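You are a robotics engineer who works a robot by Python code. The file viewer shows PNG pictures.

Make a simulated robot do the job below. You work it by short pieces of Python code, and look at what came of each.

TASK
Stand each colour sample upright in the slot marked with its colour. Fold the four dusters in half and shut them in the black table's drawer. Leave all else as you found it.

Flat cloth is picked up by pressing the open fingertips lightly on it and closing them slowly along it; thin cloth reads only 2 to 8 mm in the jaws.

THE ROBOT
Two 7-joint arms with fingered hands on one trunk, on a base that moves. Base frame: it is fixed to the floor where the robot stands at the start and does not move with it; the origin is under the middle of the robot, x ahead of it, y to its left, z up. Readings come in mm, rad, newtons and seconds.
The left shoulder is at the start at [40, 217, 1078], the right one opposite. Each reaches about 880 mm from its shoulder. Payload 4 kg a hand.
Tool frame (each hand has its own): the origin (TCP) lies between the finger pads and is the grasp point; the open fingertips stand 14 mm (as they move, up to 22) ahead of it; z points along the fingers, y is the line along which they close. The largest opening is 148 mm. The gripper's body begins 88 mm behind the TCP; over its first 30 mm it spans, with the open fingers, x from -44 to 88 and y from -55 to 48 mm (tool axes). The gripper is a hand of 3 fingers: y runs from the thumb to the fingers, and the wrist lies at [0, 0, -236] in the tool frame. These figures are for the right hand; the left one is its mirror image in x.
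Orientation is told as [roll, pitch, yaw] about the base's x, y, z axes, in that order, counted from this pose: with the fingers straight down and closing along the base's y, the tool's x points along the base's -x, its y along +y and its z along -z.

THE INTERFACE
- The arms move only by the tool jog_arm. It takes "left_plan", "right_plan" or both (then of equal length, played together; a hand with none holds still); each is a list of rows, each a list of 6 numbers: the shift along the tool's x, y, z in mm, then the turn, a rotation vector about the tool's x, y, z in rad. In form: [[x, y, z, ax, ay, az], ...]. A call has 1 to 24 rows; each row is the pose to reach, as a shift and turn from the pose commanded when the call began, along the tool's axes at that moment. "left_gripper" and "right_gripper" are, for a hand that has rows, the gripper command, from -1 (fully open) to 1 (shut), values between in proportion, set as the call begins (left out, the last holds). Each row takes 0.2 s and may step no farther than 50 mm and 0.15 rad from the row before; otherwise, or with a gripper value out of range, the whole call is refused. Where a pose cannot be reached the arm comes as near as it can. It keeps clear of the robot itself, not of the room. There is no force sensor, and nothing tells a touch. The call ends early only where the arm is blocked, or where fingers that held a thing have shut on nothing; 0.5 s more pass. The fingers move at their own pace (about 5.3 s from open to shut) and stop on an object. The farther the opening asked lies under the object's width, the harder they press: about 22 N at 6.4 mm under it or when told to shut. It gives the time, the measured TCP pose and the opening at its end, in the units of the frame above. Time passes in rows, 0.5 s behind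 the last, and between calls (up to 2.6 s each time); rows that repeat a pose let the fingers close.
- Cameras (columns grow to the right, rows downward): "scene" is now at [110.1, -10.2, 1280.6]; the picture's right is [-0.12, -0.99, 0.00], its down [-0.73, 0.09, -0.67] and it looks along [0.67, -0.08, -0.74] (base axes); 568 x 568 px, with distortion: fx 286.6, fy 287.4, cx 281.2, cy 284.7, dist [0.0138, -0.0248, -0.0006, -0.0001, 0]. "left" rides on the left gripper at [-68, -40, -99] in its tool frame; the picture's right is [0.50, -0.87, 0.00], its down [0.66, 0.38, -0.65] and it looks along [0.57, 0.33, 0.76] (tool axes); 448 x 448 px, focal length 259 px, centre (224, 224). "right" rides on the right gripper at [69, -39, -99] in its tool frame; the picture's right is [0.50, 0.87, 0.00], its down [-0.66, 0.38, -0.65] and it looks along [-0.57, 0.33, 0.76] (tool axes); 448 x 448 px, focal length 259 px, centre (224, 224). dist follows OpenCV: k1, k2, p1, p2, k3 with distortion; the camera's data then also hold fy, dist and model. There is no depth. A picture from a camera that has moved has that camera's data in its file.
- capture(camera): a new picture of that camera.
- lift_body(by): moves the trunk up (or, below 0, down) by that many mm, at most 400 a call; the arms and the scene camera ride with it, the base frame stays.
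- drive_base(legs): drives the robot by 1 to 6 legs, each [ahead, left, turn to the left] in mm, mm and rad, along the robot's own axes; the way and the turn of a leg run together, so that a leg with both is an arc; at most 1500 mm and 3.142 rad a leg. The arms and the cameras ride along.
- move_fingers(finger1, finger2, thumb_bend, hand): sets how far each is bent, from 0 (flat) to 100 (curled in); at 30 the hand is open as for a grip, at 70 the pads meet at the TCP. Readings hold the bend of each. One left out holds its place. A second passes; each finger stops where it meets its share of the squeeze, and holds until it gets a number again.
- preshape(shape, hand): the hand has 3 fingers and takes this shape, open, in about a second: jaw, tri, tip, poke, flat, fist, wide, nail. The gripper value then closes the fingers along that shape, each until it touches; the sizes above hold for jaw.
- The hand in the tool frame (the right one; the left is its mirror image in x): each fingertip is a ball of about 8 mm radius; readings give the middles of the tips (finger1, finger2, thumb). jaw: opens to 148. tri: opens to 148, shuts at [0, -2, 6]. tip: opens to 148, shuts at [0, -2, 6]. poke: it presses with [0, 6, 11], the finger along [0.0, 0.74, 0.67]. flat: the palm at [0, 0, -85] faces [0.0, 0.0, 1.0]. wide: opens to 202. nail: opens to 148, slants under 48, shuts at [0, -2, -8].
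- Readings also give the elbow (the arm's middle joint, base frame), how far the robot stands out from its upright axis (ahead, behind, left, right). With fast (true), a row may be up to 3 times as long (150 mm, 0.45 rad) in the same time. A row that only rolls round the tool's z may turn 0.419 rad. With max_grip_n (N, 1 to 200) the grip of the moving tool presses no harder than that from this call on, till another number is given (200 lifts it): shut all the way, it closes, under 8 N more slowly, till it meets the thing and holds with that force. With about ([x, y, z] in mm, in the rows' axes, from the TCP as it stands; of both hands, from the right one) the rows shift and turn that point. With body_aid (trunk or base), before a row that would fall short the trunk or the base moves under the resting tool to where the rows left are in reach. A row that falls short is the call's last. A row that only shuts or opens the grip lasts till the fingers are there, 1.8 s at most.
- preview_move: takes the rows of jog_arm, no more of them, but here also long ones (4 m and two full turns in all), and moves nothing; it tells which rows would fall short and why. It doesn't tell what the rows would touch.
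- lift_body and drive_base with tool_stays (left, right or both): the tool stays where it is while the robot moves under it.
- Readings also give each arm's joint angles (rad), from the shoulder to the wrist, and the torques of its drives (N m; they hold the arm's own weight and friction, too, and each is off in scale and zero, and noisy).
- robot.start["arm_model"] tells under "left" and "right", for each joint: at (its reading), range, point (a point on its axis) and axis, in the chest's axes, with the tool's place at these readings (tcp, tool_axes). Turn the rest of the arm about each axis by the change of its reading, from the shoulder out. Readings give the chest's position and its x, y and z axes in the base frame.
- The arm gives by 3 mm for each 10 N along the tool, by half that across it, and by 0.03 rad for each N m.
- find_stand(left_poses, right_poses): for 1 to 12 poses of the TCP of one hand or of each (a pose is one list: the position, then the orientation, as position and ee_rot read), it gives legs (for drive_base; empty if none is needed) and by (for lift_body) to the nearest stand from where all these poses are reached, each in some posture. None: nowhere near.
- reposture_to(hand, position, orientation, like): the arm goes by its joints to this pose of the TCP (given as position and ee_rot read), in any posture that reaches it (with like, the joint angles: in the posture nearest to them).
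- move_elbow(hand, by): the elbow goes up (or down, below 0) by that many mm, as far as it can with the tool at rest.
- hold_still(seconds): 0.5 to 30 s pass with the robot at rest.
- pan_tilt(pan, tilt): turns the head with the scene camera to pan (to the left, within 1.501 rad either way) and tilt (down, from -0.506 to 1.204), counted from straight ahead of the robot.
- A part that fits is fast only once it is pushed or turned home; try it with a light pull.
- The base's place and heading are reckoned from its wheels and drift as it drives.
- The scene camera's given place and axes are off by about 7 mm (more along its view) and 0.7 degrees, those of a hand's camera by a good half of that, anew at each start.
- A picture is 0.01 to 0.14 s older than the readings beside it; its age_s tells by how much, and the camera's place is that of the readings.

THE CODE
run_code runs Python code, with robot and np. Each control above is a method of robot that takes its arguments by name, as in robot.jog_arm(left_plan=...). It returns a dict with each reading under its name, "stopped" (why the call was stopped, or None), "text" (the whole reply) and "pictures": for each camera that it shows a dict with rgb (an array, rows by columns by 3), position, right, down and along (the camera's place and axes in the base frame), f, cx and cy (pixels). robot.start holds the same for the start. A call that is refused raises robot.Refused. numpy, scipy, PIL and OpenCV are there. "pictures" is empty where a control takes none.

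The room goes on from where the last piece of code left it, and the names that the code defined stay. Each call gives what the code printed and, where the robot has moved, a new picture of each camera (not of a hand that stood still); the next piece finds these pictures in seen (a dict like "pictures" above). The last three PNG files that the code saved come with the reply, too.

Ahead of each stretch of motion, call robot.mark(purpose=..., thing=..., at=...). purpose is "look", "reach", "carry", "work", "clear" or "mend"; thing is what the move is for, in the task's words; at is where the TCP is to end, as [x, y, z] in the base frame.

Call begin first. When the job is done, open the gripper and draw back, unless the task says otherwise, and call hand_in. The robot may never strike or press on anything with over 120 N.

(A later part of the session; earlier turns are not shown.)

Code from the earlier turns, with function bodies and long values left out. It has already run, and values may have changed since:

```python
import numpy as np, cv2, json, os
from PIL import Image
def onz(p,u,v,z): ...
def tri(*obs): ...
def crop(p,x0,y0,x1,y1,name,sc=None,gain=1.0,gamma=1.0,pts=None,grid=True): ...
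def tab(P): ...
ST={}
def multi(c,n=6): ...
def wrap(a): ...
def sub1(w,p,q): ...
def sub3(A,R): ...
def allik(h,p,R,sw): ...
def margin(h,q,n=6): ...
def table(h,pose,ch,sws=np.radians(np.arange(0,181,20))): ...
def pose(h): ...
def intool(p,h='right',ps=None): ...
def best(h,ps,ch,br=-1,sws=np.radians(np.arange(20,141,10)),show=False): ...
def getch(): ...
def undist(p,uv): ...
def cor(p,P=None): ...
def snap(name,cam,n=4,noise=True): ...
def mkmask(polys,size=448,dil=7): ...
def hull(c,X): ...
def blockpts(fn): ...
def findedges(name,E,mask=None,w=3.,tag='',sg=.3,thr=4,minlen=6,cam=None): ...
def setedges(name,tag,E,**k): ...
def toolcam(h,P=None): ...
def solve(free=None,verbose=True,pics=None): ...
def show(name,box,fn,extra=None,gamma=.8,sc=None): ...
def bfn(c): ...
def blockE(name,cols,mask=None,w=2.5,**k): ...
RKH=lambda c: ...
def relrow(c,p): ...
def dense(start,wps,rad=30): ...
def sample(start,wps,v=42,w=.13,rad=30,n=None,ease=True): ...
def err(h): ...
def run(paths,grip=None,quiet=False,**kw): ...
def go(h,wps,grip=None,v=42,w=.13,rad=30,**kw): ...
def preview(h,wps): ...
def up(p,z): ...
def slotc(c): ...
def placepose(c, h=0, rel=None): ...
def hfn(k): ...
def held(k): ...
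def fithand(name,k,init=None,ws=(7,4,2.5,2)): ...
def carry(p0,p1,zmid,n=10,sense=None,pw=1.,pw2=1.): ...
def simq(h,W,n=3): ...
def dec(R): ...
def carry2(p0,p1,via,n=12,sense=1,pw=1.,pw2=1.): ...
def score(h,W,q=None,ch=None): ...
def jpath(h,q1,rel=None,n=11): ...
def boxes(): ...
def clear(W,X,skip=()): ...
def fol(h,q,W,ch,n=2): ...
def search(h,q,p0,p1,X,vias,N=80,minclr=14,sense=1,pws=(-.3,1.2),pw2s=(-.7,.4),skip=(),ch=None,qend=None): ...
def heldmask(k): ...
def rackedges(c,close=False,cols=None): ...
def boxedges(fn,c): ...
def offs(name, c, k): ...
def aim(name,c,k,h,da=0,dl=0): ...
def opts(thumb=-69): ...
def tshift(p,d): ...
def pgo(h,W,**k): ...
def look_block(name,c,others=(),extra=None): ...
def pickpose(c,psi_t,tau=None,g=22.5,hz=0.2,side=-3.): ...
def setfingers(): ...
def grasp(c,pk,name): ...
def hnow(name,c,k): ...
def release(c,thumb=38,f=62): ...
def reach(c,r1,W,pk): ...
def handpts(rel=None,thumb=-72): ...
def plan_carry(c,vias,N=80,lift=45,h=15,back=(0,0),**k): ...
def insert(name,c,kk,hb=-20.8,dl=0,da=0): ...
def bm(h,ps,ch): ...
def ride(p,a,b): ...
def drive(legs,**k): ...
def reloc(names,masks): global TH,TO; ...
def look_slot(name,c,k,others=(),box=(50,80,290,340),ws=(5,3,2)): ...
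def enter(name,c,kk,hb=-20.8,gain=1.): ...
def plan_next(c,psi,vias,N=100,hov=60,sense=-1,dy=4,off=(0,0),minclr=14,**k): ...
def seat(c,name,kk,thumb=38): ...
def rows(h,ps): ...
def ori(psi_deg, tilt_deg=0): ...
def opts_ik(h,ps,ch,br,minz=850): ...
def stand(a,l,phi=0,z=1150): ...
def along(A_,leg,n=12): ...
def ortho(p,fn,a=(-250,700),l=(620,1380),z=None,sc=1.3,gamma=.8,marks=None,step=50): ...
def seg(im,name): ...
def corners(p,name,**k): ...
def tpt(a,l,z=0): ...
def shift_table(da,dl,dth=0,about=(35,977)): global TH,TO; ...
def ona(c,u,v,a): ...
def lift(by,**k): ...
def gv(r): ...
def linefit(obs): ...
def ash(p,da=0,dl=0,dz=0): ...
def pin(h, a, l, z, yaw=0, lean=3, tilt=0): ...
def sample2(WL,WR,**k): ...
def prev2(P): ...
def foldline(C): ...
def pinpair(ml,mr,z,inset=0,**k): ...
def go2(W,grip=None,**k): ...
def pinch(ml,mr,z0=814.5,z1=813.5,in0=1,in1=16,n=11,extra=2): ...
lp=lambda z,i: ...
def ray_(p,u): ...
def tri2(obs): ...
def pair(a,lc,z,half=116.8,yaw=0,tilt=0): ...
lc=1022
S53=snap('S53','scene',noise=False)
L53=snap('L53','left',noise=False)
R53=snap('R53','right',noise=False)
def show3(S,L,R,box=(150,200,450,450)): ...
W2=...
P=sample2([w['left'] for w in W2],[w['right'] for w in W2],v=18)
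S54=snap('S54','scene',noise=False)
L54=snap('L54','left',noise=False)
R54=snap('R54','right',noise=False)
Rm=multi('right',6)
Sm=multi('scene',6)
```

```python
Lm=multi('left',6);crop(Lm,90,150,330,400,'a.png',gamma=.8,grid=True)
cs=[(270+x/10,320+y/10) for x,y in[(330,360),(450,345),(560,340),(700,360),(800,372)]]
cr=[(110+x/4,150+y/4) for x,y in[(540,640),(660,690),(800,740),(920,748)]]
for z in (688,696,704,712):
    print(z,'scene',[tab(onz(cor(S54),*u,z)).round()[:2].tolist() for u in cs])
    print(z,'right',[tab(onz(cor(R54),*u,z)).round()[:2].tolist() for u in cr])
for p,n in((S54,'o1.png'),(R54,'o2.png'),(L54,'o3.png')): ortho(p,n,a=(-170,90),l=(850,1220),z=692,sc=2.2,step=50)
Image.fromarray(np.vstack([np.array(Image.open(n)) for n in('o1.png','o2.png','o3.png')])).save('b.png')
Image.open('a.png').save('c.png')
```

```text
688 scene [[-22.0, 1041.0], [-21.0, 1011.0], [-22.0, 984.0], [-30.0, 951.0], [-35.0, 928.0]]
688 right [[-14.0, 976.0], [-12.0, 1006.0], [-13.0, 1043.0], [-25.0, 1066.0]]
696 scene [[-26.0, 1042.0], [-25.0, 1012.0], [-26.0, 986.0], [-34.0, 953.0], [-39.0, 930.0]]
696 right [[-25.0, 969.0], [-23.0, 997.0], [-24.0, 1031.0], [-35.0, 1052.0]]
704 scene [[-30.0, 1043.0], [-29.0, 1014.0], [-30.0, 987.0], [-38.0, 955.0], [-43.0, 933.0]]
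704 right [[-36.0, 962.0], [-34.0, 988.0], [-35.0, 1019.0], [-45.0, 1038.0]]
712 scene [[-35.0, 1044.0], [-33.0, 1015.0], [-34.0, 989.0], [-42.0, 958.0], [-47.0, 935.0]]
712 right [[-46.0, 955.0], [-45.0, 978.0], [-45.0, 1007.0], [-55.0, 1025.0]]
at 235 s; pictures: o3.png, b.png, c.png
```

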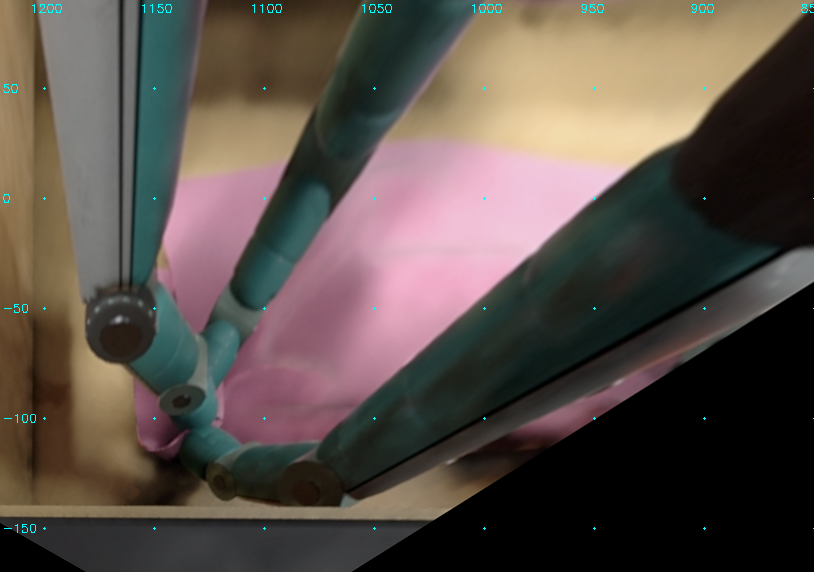

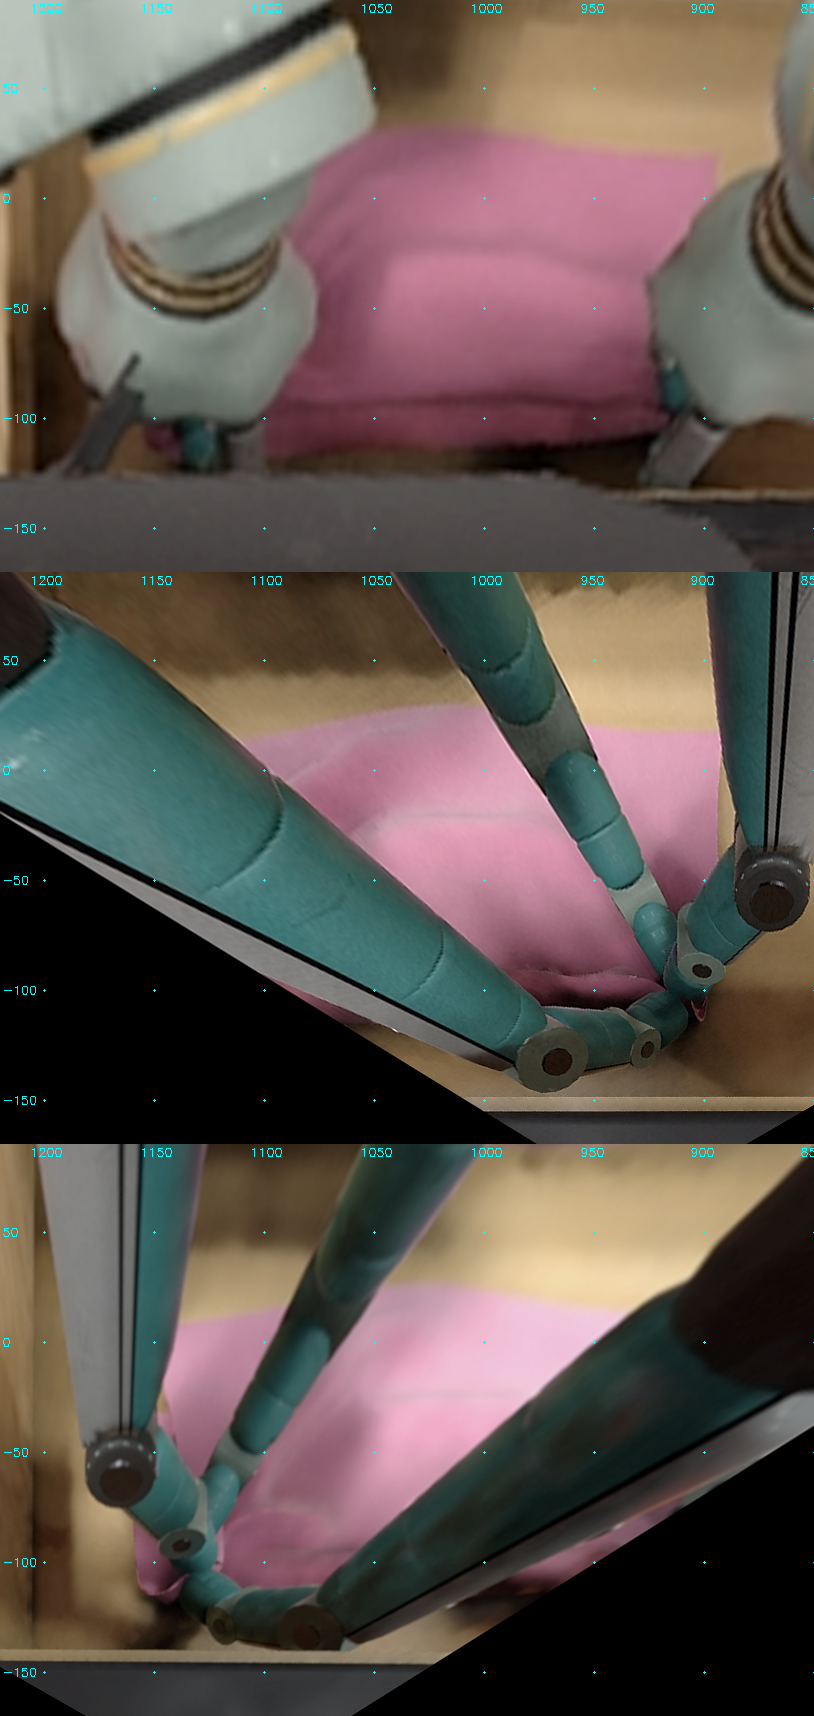

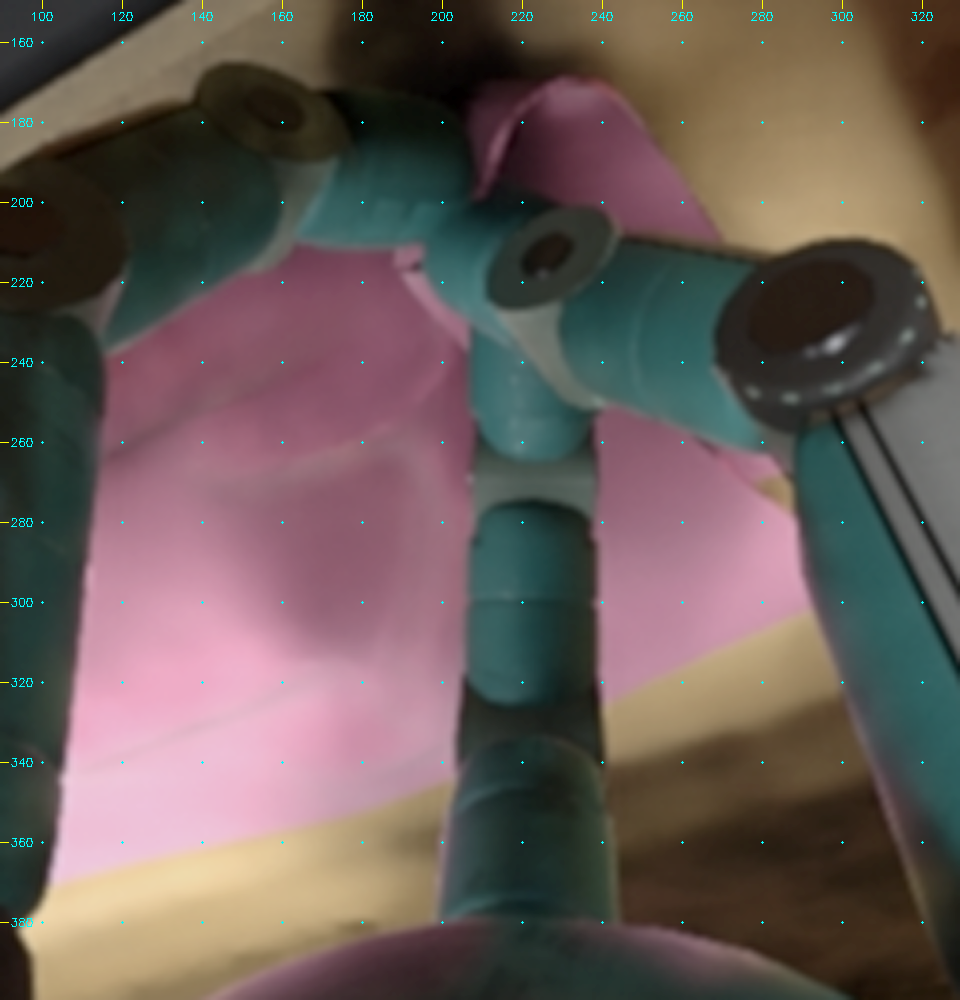

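```python
W=[pair(-90,lc,735,tilt=3),pair(-55,lc,772,tilt=10)]
robot.mark(purpose='mend',thing='pink duster',at=list(map(float,W[-1]['left'][0])))
r=go2(W,v=22)
S55=snap('S55','scene',noise=False);L55=snap('L55','left',noise=False);R55=snap('R55','right',noise=False)
show3(S55,L55,R55,box=(230,290,400,420))
```

```text
left t 236.9 pos [649.8, 8.1, 774.5] err [-1.799  0.164 -2.868  0.    -0.004 -0.003] w 7.4 q [ 1.28  0.26 -1.62  2.04 -2.74  2.07  2.66] chestz 1116.1
right t 236.9 pos [677.9, -223.6, 770.5] err [ 1.76  -0.047  1.217 -0.008 -0.002 -0.001] w 5.3 q [ 1.6   0.81 -2.05  2.28  1.51 -1.49  0.45] chestz 1116.1
at 237 s; pictures: scene, right, left, a.png, b.png
```

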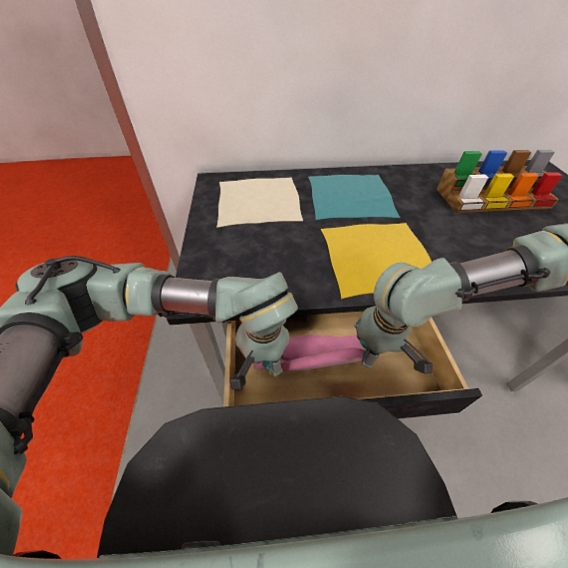

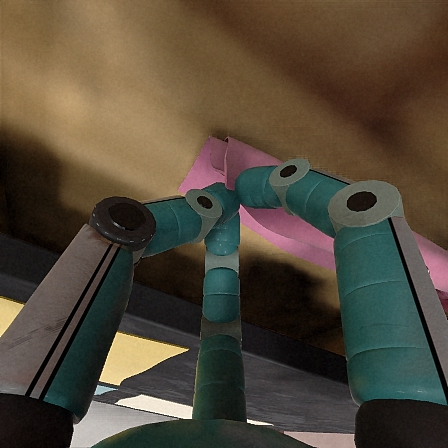

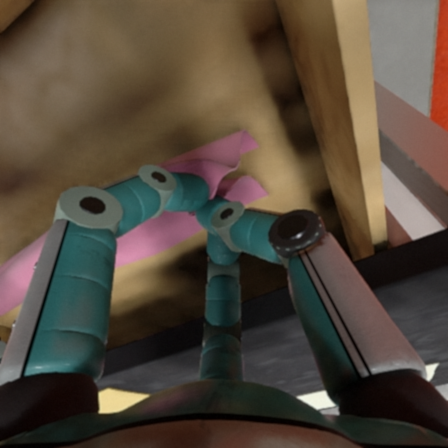

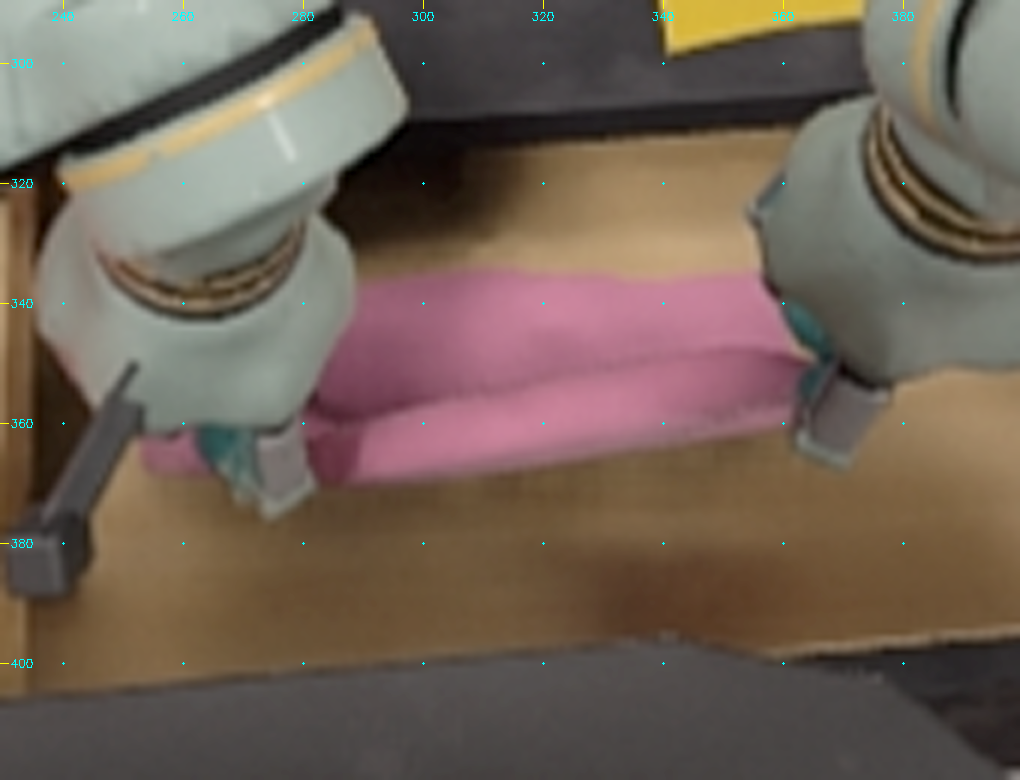

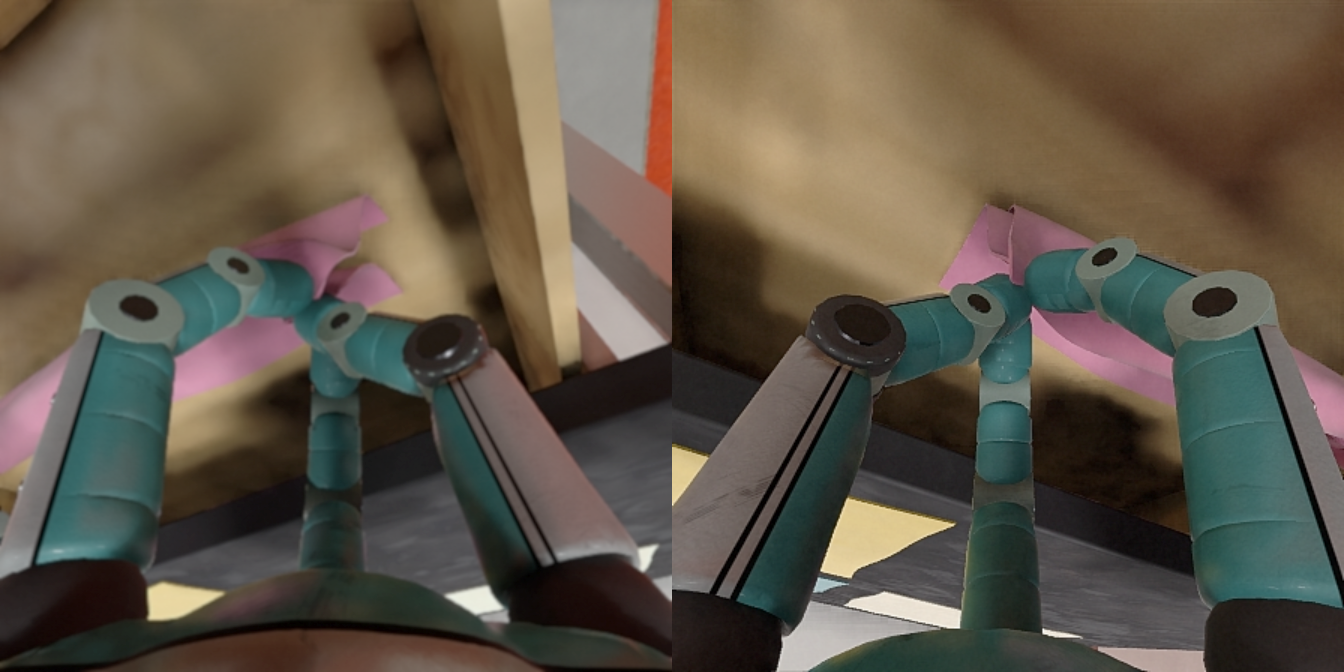

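```python
Lm=multi('left',6);crop(Lm,150,100,300,240,'a.png',gamma=.8)
Rm=multi('right',6);crop(Rm,160,110,300,240,'b.png',gamma=.8)
for u in [(258.5,145),(245,131),(268,193),(250,176)]: print('L',u,tab(onz(cor(L55),*u,687)).round())
for u in [(229,137),(211,137),(179,191)]: print('R',u,tab(onz(cor(R55),*u,687)).round())
for u in [(254,367),(290,370),(330,365),(360,361)]: print('S',u,tab(onz(cor(S55),*u,690)).round())
```

```text
L (258.5, 145) [ -22. 1166.  687.]
L (245, 131) [ -39. 1162.  687.]
L (268, 193) [  29. 1153.  687.]
L (250, 176) [   1. 1147.  687.]
R (229, 137) [-42. 906. 687.]
R (211, 137) [-35. 895. 687.]
R (179, 191) [ 28. 895. 687.]
S (254, 367) [ -41. 1159.  690.]
S (290, 370) [ -56. 1076.  690.]
S (330, 365) [-52. 980. 690.]
S (360, 361) [-48. 907. 690.]
at 237 s; pictures: a.png, b.png
```

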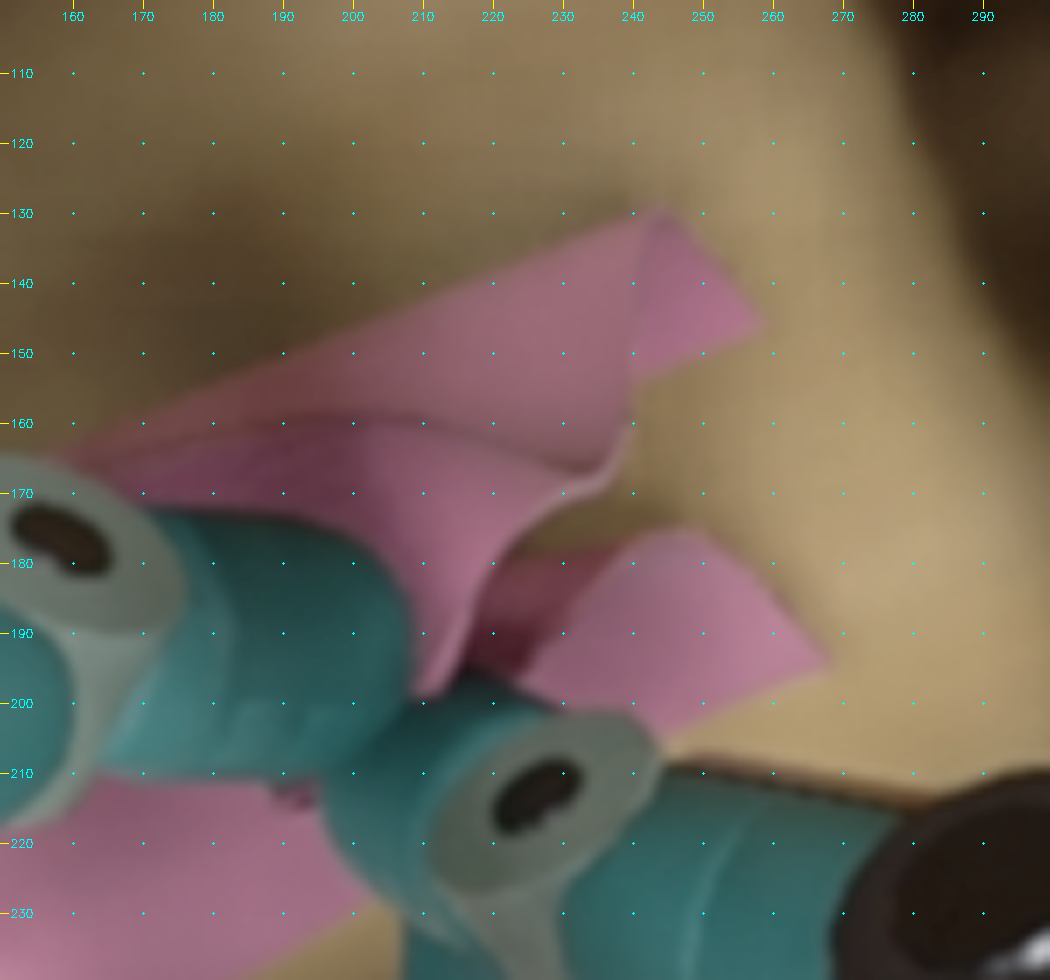

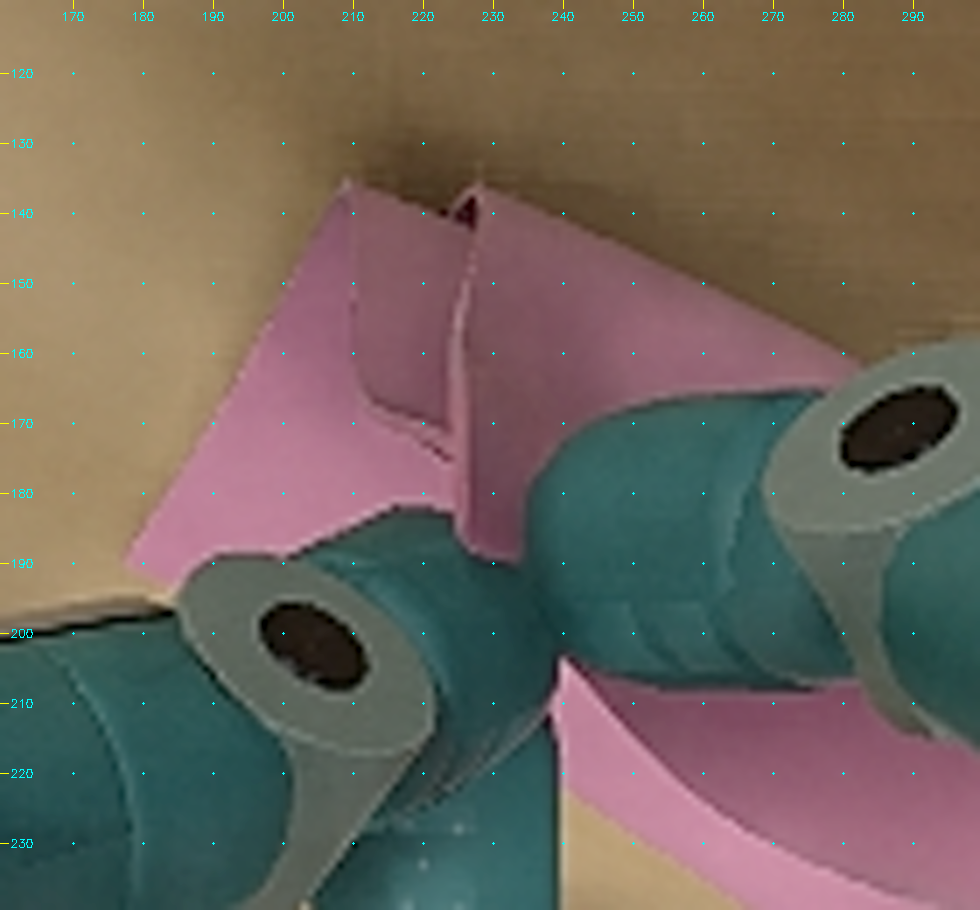

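```python
def pair(a,lc,z,half=116.8,yaw=0,tilt=0,dzl=0):
    d=np.array([-np.sin(np.radians(yaw)),np.cos(np.radians(yaw))]);c=np.array([a,lc])
    return {'left':pin('left',*(c+d*half),z+dzl,yaw,tilt=tilt),'right':pin('right',*(c-d*half),z,yaw,tilt=tilt)}
for tl in (0,-8,-15):
    W1=[pair(-75,lc,825,tilt=3,dzl=-6),pair(-120,lc,848,tilt=tl*.7,dzl=-12),pair(-150,lc,846,tilt=tl,dzl=-15)]
    W2=[pair(-148,lc,832,tilt=tl,dzl=-15),pair(-125,lc,822,tilt=tl,dzl=-15),pair(-120,lc,800,tilt=tl,dzl=-15),pair(-85,lc,783,tilt=tl*.7,dzl=-13),pair(-55,lc,755,tilt=tl*.4,dzl=-10),pair(-30,lc,722,dzl=-6),pair(-24,lc,704,dzl=-3)]
    P=sample2([w['left'] for w in W1+W2],[w['right'] for w in W1+W2],v=22,rad=10)
    print(tl,len(P['left']),prev2(P))
    for h in P: print(h,score(h,P[h]))
print(ST['stands out'])
```

```text
0 17 True
left {'err': np.float64(0.1), 'q2max': np.float64(0.26), 'marg': np.float64(0.17), 'q6': (np.float64(1.88), np.float64(2.23)), 'end': array([ 1.15,  0.24, -1.58,  1.67, -2.6 ,  1.88,  2.41]), 'elbz': 968}
right {'err': np.float64(10.0), 'q2max': np.float64(0.89), 'marg': np.float64(0.06), 'q6': (np.float64(-2.03), np.float64(-1.5)), 'end': array([ 1.02,  0.75, -1.4 ,  1.9 ,  1.71, -1.88,  0.16]), 'elbz': 971}
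-8 17 True
left {'err': np.float64(0.1), 'q2max': np.float64(0.26), 'marg': np.float64(0.17), 'q6': (np.float64(1.89), np.float64(2.21)), 'end': array([ 1.15,  0.24, -1.58,  1.67, -2.6 ,  1.89,  2.41]), 'elbz': 968}
right {'err': np.float64(0.1), 'q2max': np.float64(0.82), 'marg': np.float64(0.12), 'q6': (np.float64(-1.54), np.float64(-1.37)), 'end': array([ 1.46,  0.7 , -2.02,  1.9 ,  1.67, -1.37,  0.11]), 'elbz': 1070}
-15 17 True
left {'err': np.float64(0.1), 'q2max': np.float64(0.26), 'marg': np.float64(0.17), 'q6': (np.float64(1.89), np.float64(2.21)), 'end': array([ 1.14,  0.24, -1.58,  1.67, -2.61,  1.89,  2.41]), 'elbz': 967}
right {'err': np.float64(0.1), 'q2max': np.float64(0.81), 'marg': np.float64(0.22), 'q6': (np.float64(-1.56), np.float64(-1.37)), 'end': array([ 1.46,  0.7 , -2.02,  1.9 ,  1.67, -1.37,  0.11]), 'elbz': 1070}
[460.0, 280.0, 340.0, 540.0]
at 237 s; pictures: scene
```

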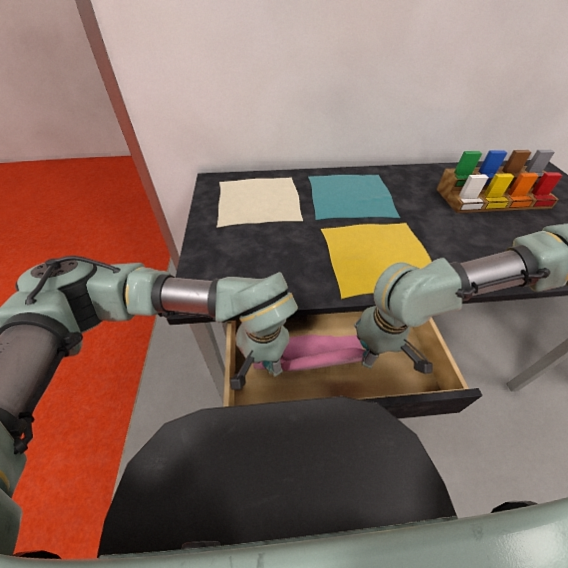

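```python
tl=-15
W1=[pair(-75,lc,825,tilt=3,dzl=-6),pair(-115,lc,850,tilt=tl*.7,dzl=-12),pair(-148,lc,846,tilt=tl,dzl=-15)]
robot.mark(purpose='mend',thing='pink duster',at=list(map(float,W1[-1]['left'][0])))
r=go2(W1,v=28,rad=20)
S56=snap('S56','scene',noise=False);L56=snap('L56','left',noise=False);R56=snap('R56','right',noise=False)
crop(L56,140,110,320,280,'a.png',gamma=.7);crop(R56,140,110,320,280,'b.png',gamma=.7)
```

```text
left t 238.8 pos [557.6, -3.2, 833.6] err [-2.756  0.624 -1.989  0.001  0.004 -0.003] w 6.7 q [ 1.26  0.24 -1.41  2.06 -2.33  2.22  2.6 ] chestz 1116.1
right t 238.8 pos [585.3, -235.8, 844.5] err [ 1.461 -1.267  2.013 -0.013 -0.004 -0.006] w 5.3 q [ 1.83  0.82 -2.08  2.32  2.2  -1.55  0.26] chestz 1116.1
at 239 s; pictures: scene, right, left, a.png, b.png
```

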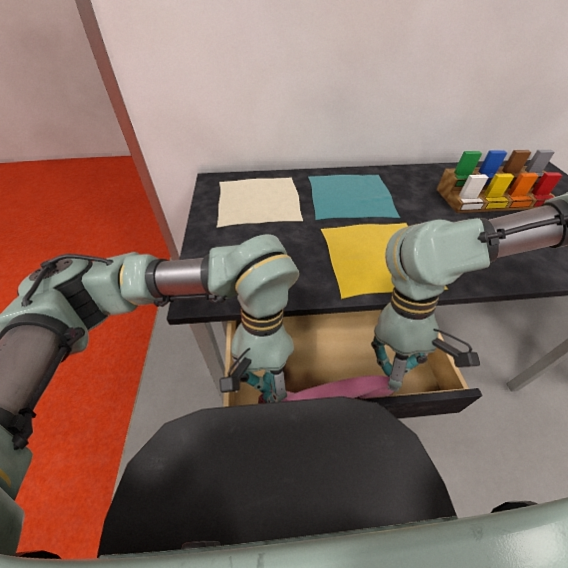

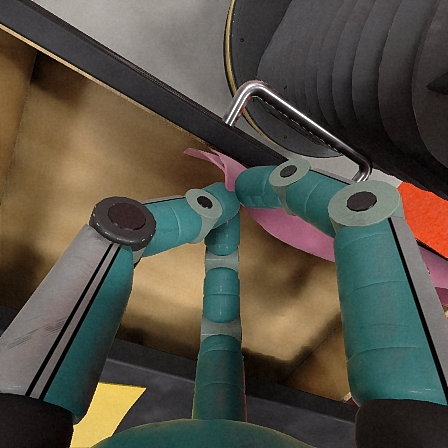

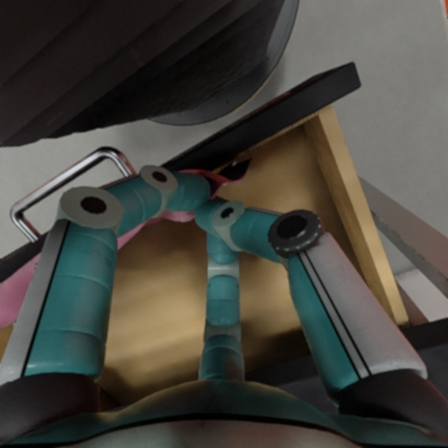

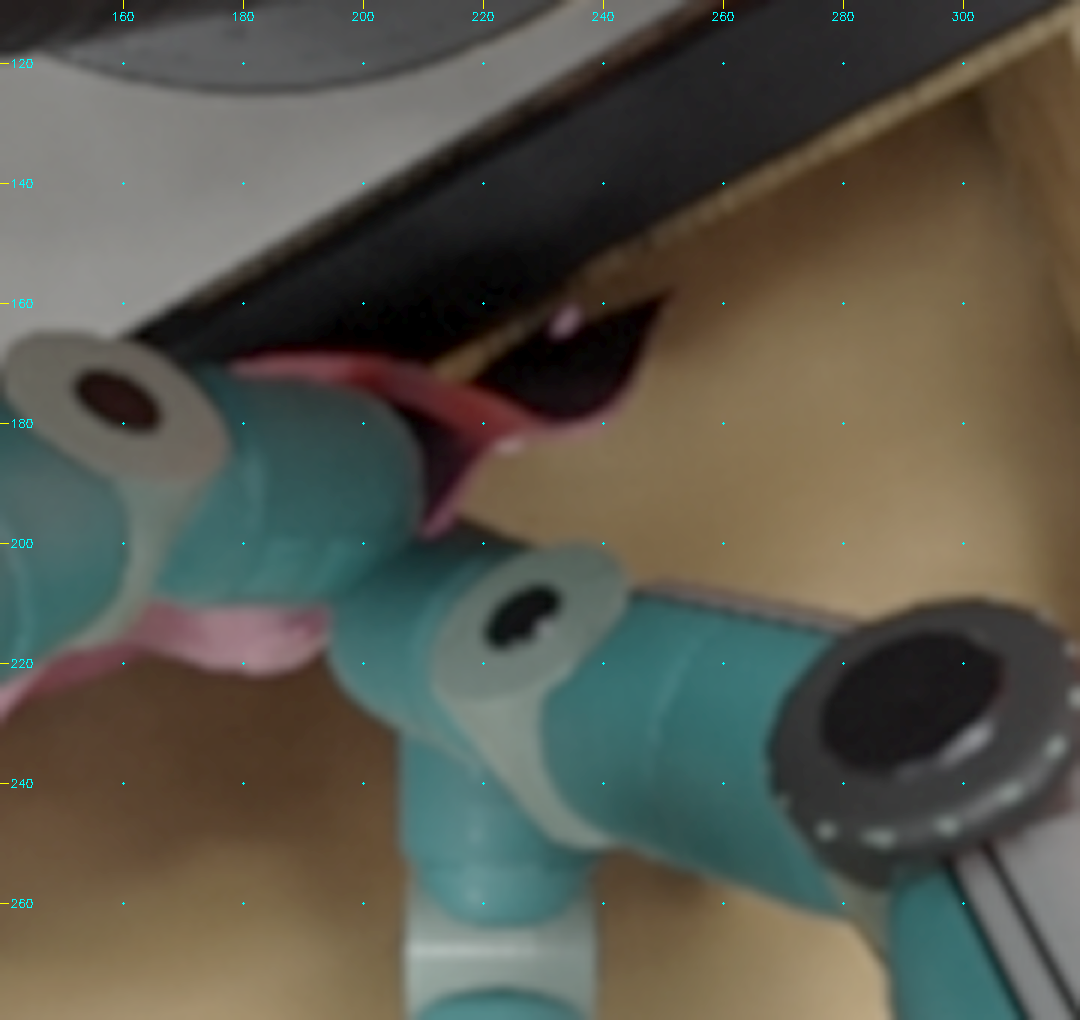

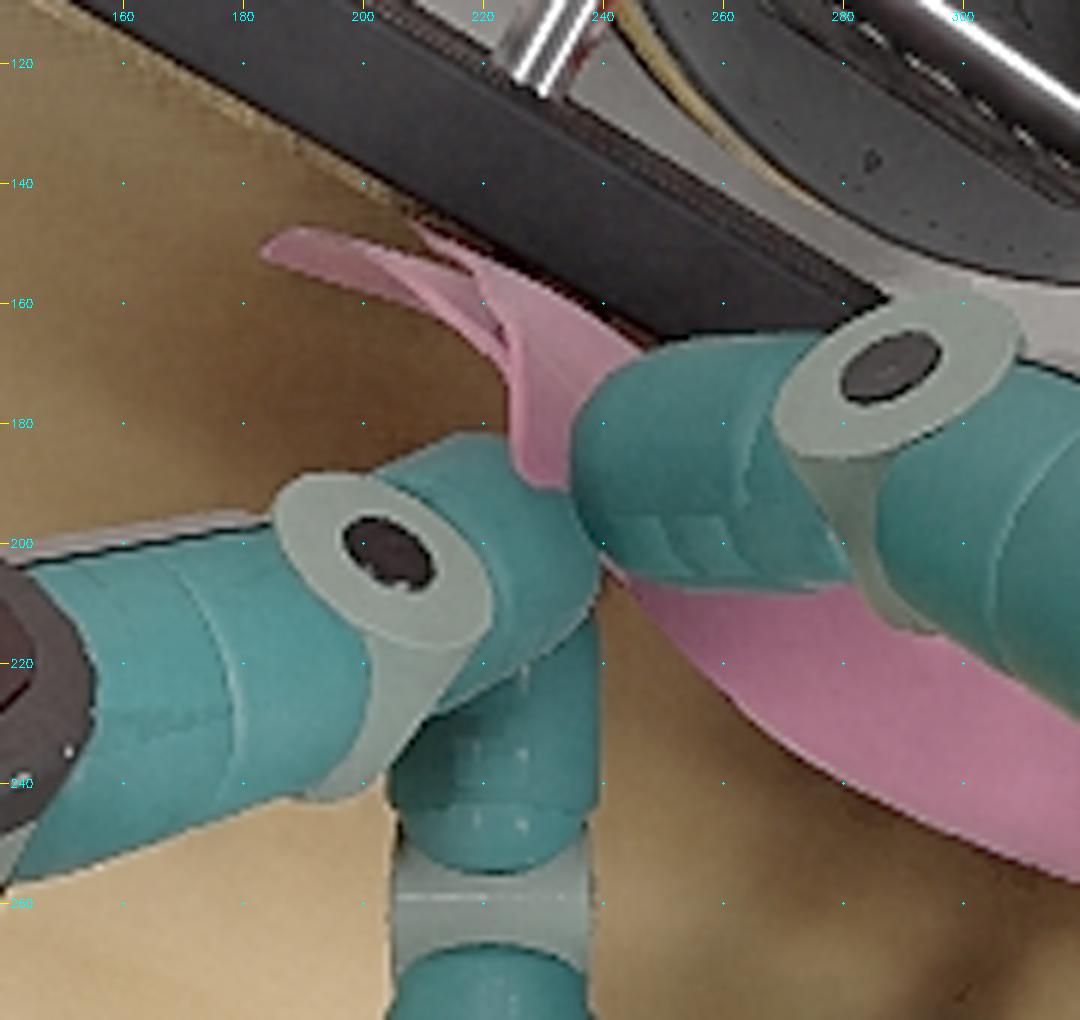

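```python
for z in (686,695,705):
    print(z,[tab(onz(cor(R56),*u,z)).round().tolist() for u in [(183,152),(190,147.5),(208,146)]],[tab(onz(cor(L56),*u,z)).round().tolist() for u in [(251,158),(235,161)]])
print(tab(pose('left')[0]),tab(pose('right')[0]),ST['left_fingertips'])
```

```text
686 [[-131.0, 885.0, 686.0], [-138.0, 889.0, 686.0], [-148.0, 904.0, 686.0]] [[-138.0, 1151.0, 686.0], [-143.0, 1135.0, 686.0]]
695 [[-133.0, 885.0, 695.0], [-140.0, 889.0, 695.0], [-150.0, 903.0, 695.0]] [[-140.0, 1152.0, 695.0], [-145.0, 1137.0, 695.0]]
705 [[-135.0, 884.0, 705.0], [-142.0, 888.0, 705.0], [-151.0, 902.0, 705.0]] [[-142.0, 1153.0, 705.0], [-147.0, 1138.0, 705.0]]
[-150.157 1138.072  833.6  ] [-149.914  903.829  844.5  ] [[-14.2, 8.9, 3.1], [10.9, 5.1, -0.3], [-0.1, 8.0, 1.3]]
at 239 s; pictures: none, as the robot has not moved
```

```python
W=[pair(-122,lc,838,tilt=tl,dzl=-18),pair(-110,lc,824,tilt=tl,dzl=-18),pair(-114,lc,802,tilt=tl,dzl=-15)]
robot.mark(purpose='carry',thing='pink duster',at=list(map(float,W[-1]['left'][0])))
r=go2(W,v=14,rad=10)
S57=snap('S57','scene',noise=False);L57=snap('L57','left',noise=False);R57=snap('R57','right',noise=False)
crop(L57,140,90,320,260,'a.png',gamma=.7);crop(R57,140,90,320,260,'b.png',gamma=.7)
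```

```text
left t 241.1 pos [591.8, 1.6, 789.3] err [-2.169 -0.124 -1.796  0.001  0.004 -0.003] w 6.5 q [ 1.23  0.26 -1.48  1.91 -2.36  2.13  2.48] chestz 1116.2
right t 241.1 pos [619.1, -231.1, 800.7] err [ 1.399 -0.575  1.753 -0.012 -0.004 -0.008] w 5.3 q [ 1.71  0.78 -2.07  2.16  2.12 -1.52  0.16] chestz 1116.2
at 241 s; pictures: scene, right, left, a.png, b.png
```

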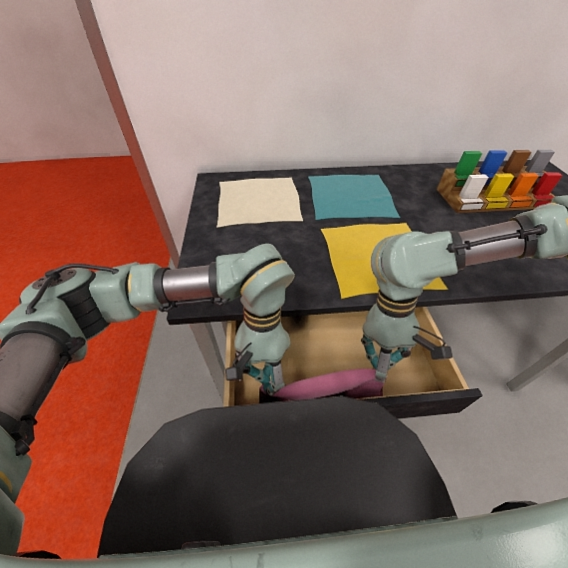

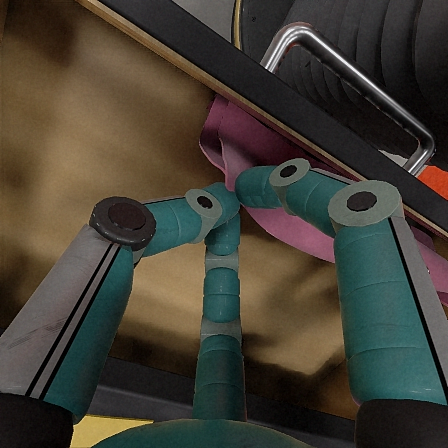

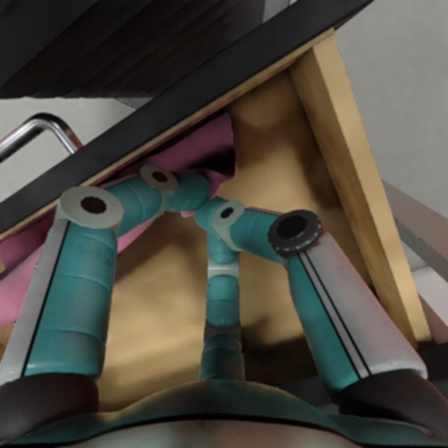

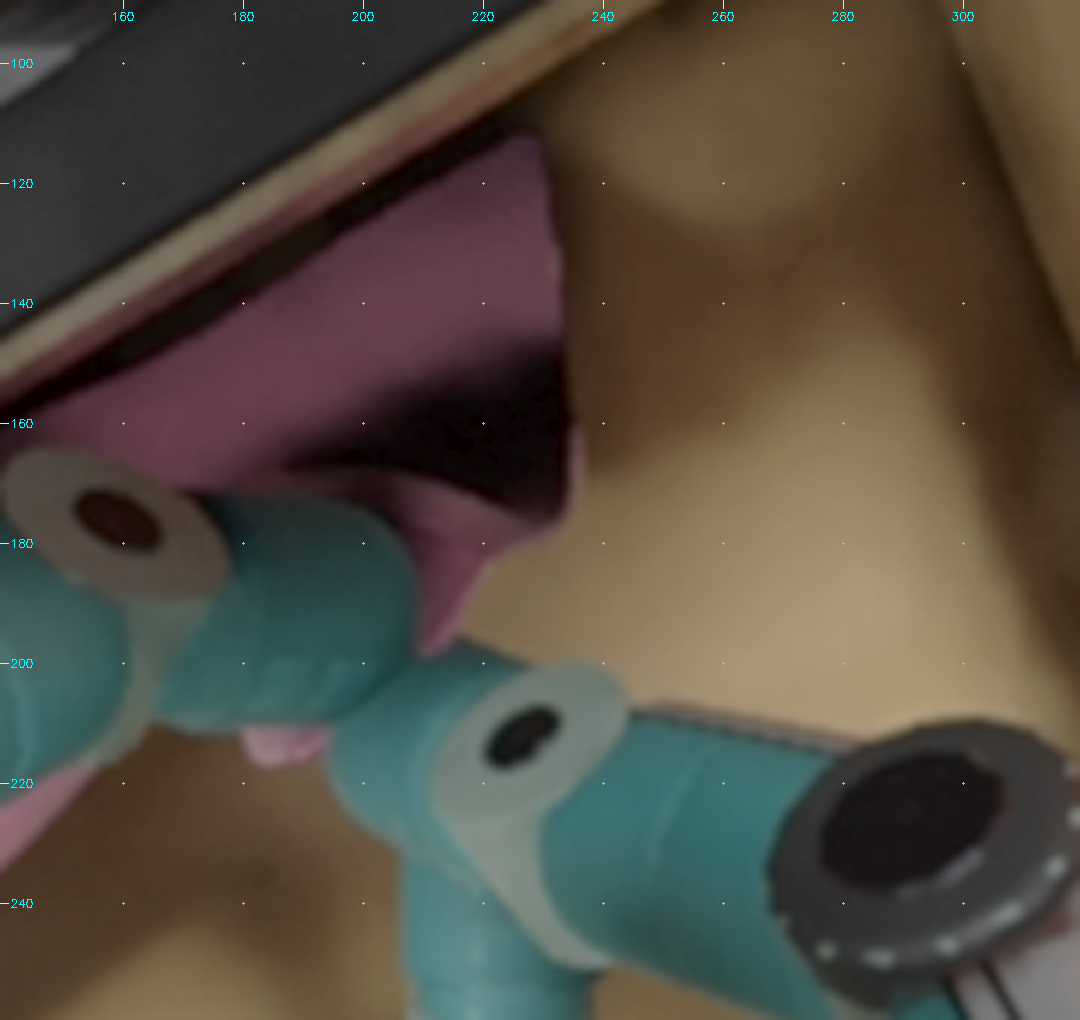

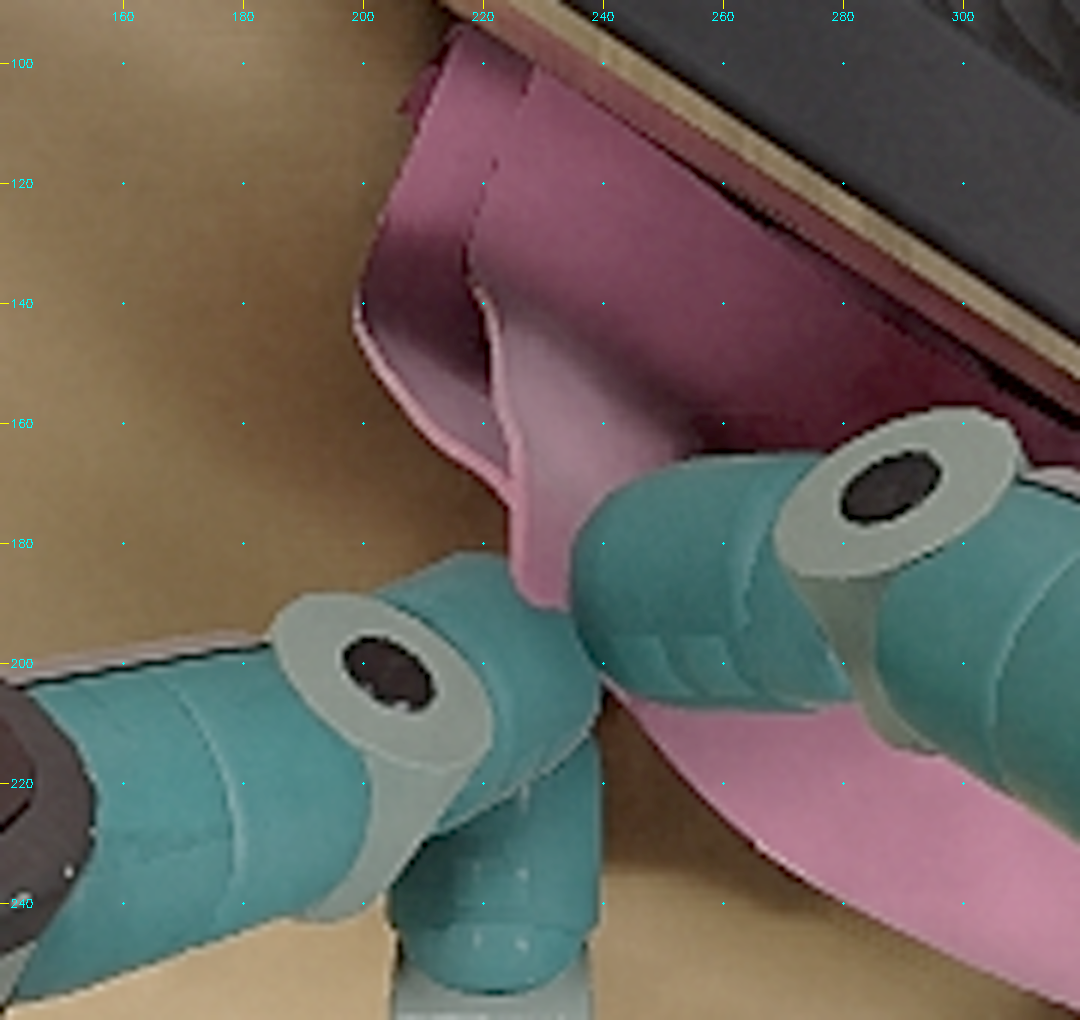

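```python
for z in (686,695,705):
    print(z,[tab(onz(cor(R57),*u,z)).round().tolist() for u in [(206,108),(216,95),(228,101),(199,142),(260,122),(300,150)]],[tab(onz(cor(L57),*u,z)).round().tolist() for u in [(229,112),(180,139),(145,158)]])
Rm=multi('right',8);crop(Rm,185,80,285,170,'b.png',gamma=.55)
Lm=multi('left',8);crop(Lm,0,100,260,290,'a.png',gamma=.55)
```

```text
686 [[-146.0, 884.0, 686.0], [-158.0, 887.0, 686.0], [-159.0, 897.0, 686.0], [-120.0, 892.0, 686.0], [-159.0, 928.0, 686.0], [-157.0, 972.0, 686.0]] [[-152.0, 1157.0, 686.0], [-154.0, 1112.0, 686.0], [-156.0, 1076.0, 686.0]]
695 [[-146.0, 884.0, 695.0], [-158.0, 886.0, 695.0], [-159.0, 896.0, 695.0], [-121.0, 891.0, 695.0], [-158.0, 926.0, 695.0], [-157.0, 968.0, 695.0]] [[-152.0, 1157.0, 695.0], [-154.0, 1114.0, 695.0], [-156.0, 1080.0, 695.0]]
705 [[-146.0, 883.0, 705.0], [-157.0, 886.0, 705.0], [-158.0, 895.0, 705.0], [-123.0, 890.0, 705.0], [-158.0, 923.0, 705.0], [-157.0, 964.0, 705.0]] [[-152.0, 1158.0, 705.0], [-154.0, 1117.0, 705.0], [-156.0, 1085.0, 705.0]]
at 241 s; pictures: b.png, a.png
```

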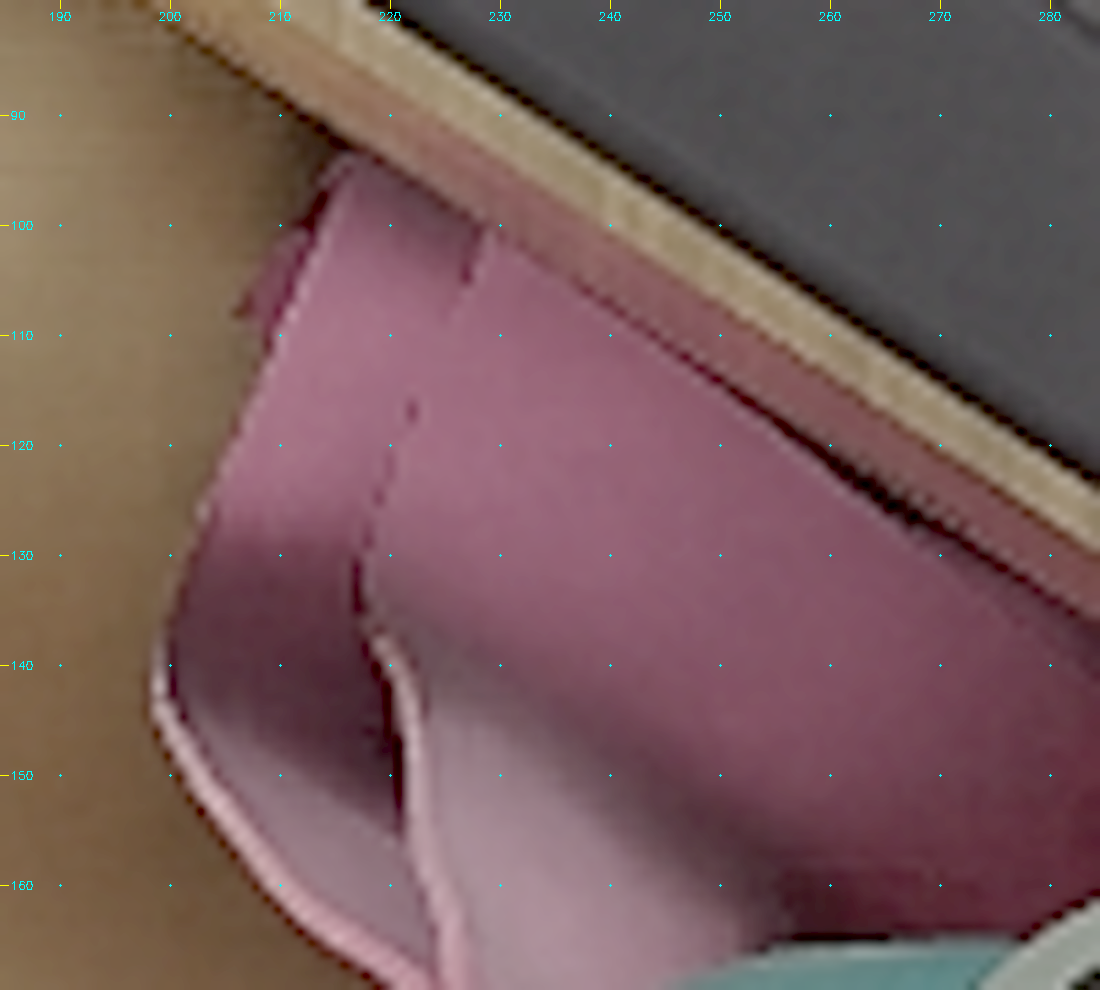

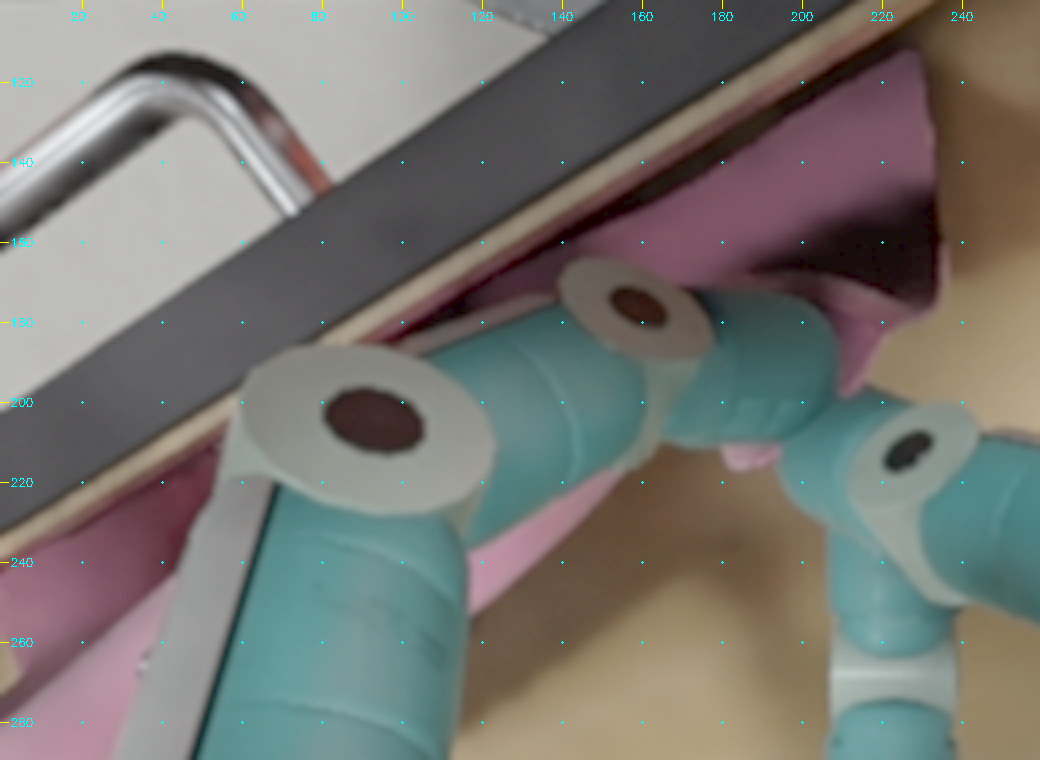

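```python
W=[pair(-78,lc,796,tilt=-11,dzl=-12),pair(-46,lc,762,tilt=-4,dzl=-9),pair(-31,lc,728,tilt=2,dzl=-5),pair(-30,lc,704,tilt=4,dzl=-3)]
robot.mark(purpose='carry',thing='pink duster',at=list(map(float,W[-1]['left'][0])))
r=go2(W,v=18,rad=15)
S58=snap('S58','scene',noise=False);L58=snap('L58','left',noise=False);R58=snap('R58','right',noise=False)
show3(S58,L58,R58,box=(230,290,400,420))
```

```text
left t 243.5 pos [674.6, 11.3, 704.7] err [-2.    -0.158 -3.846 -0.003 -0.002 -0.001] w 6.5 q [ 1.15  0.26 -1.61  1.78 -2.68  1.9   2.51] chestz 1116.2
right t 243.5 pos [702.4, -219.3, 704.2] err [ 1.669  1.27  -0.384 -0.011 -0.002 -0.002] w 5.5 q [ 1.45  0.74 -2.03  2.01  1.53 -1.37  0.22] chestz 1116.2
at 243 s; pictures: scene, right, left, a.png, b.png
```

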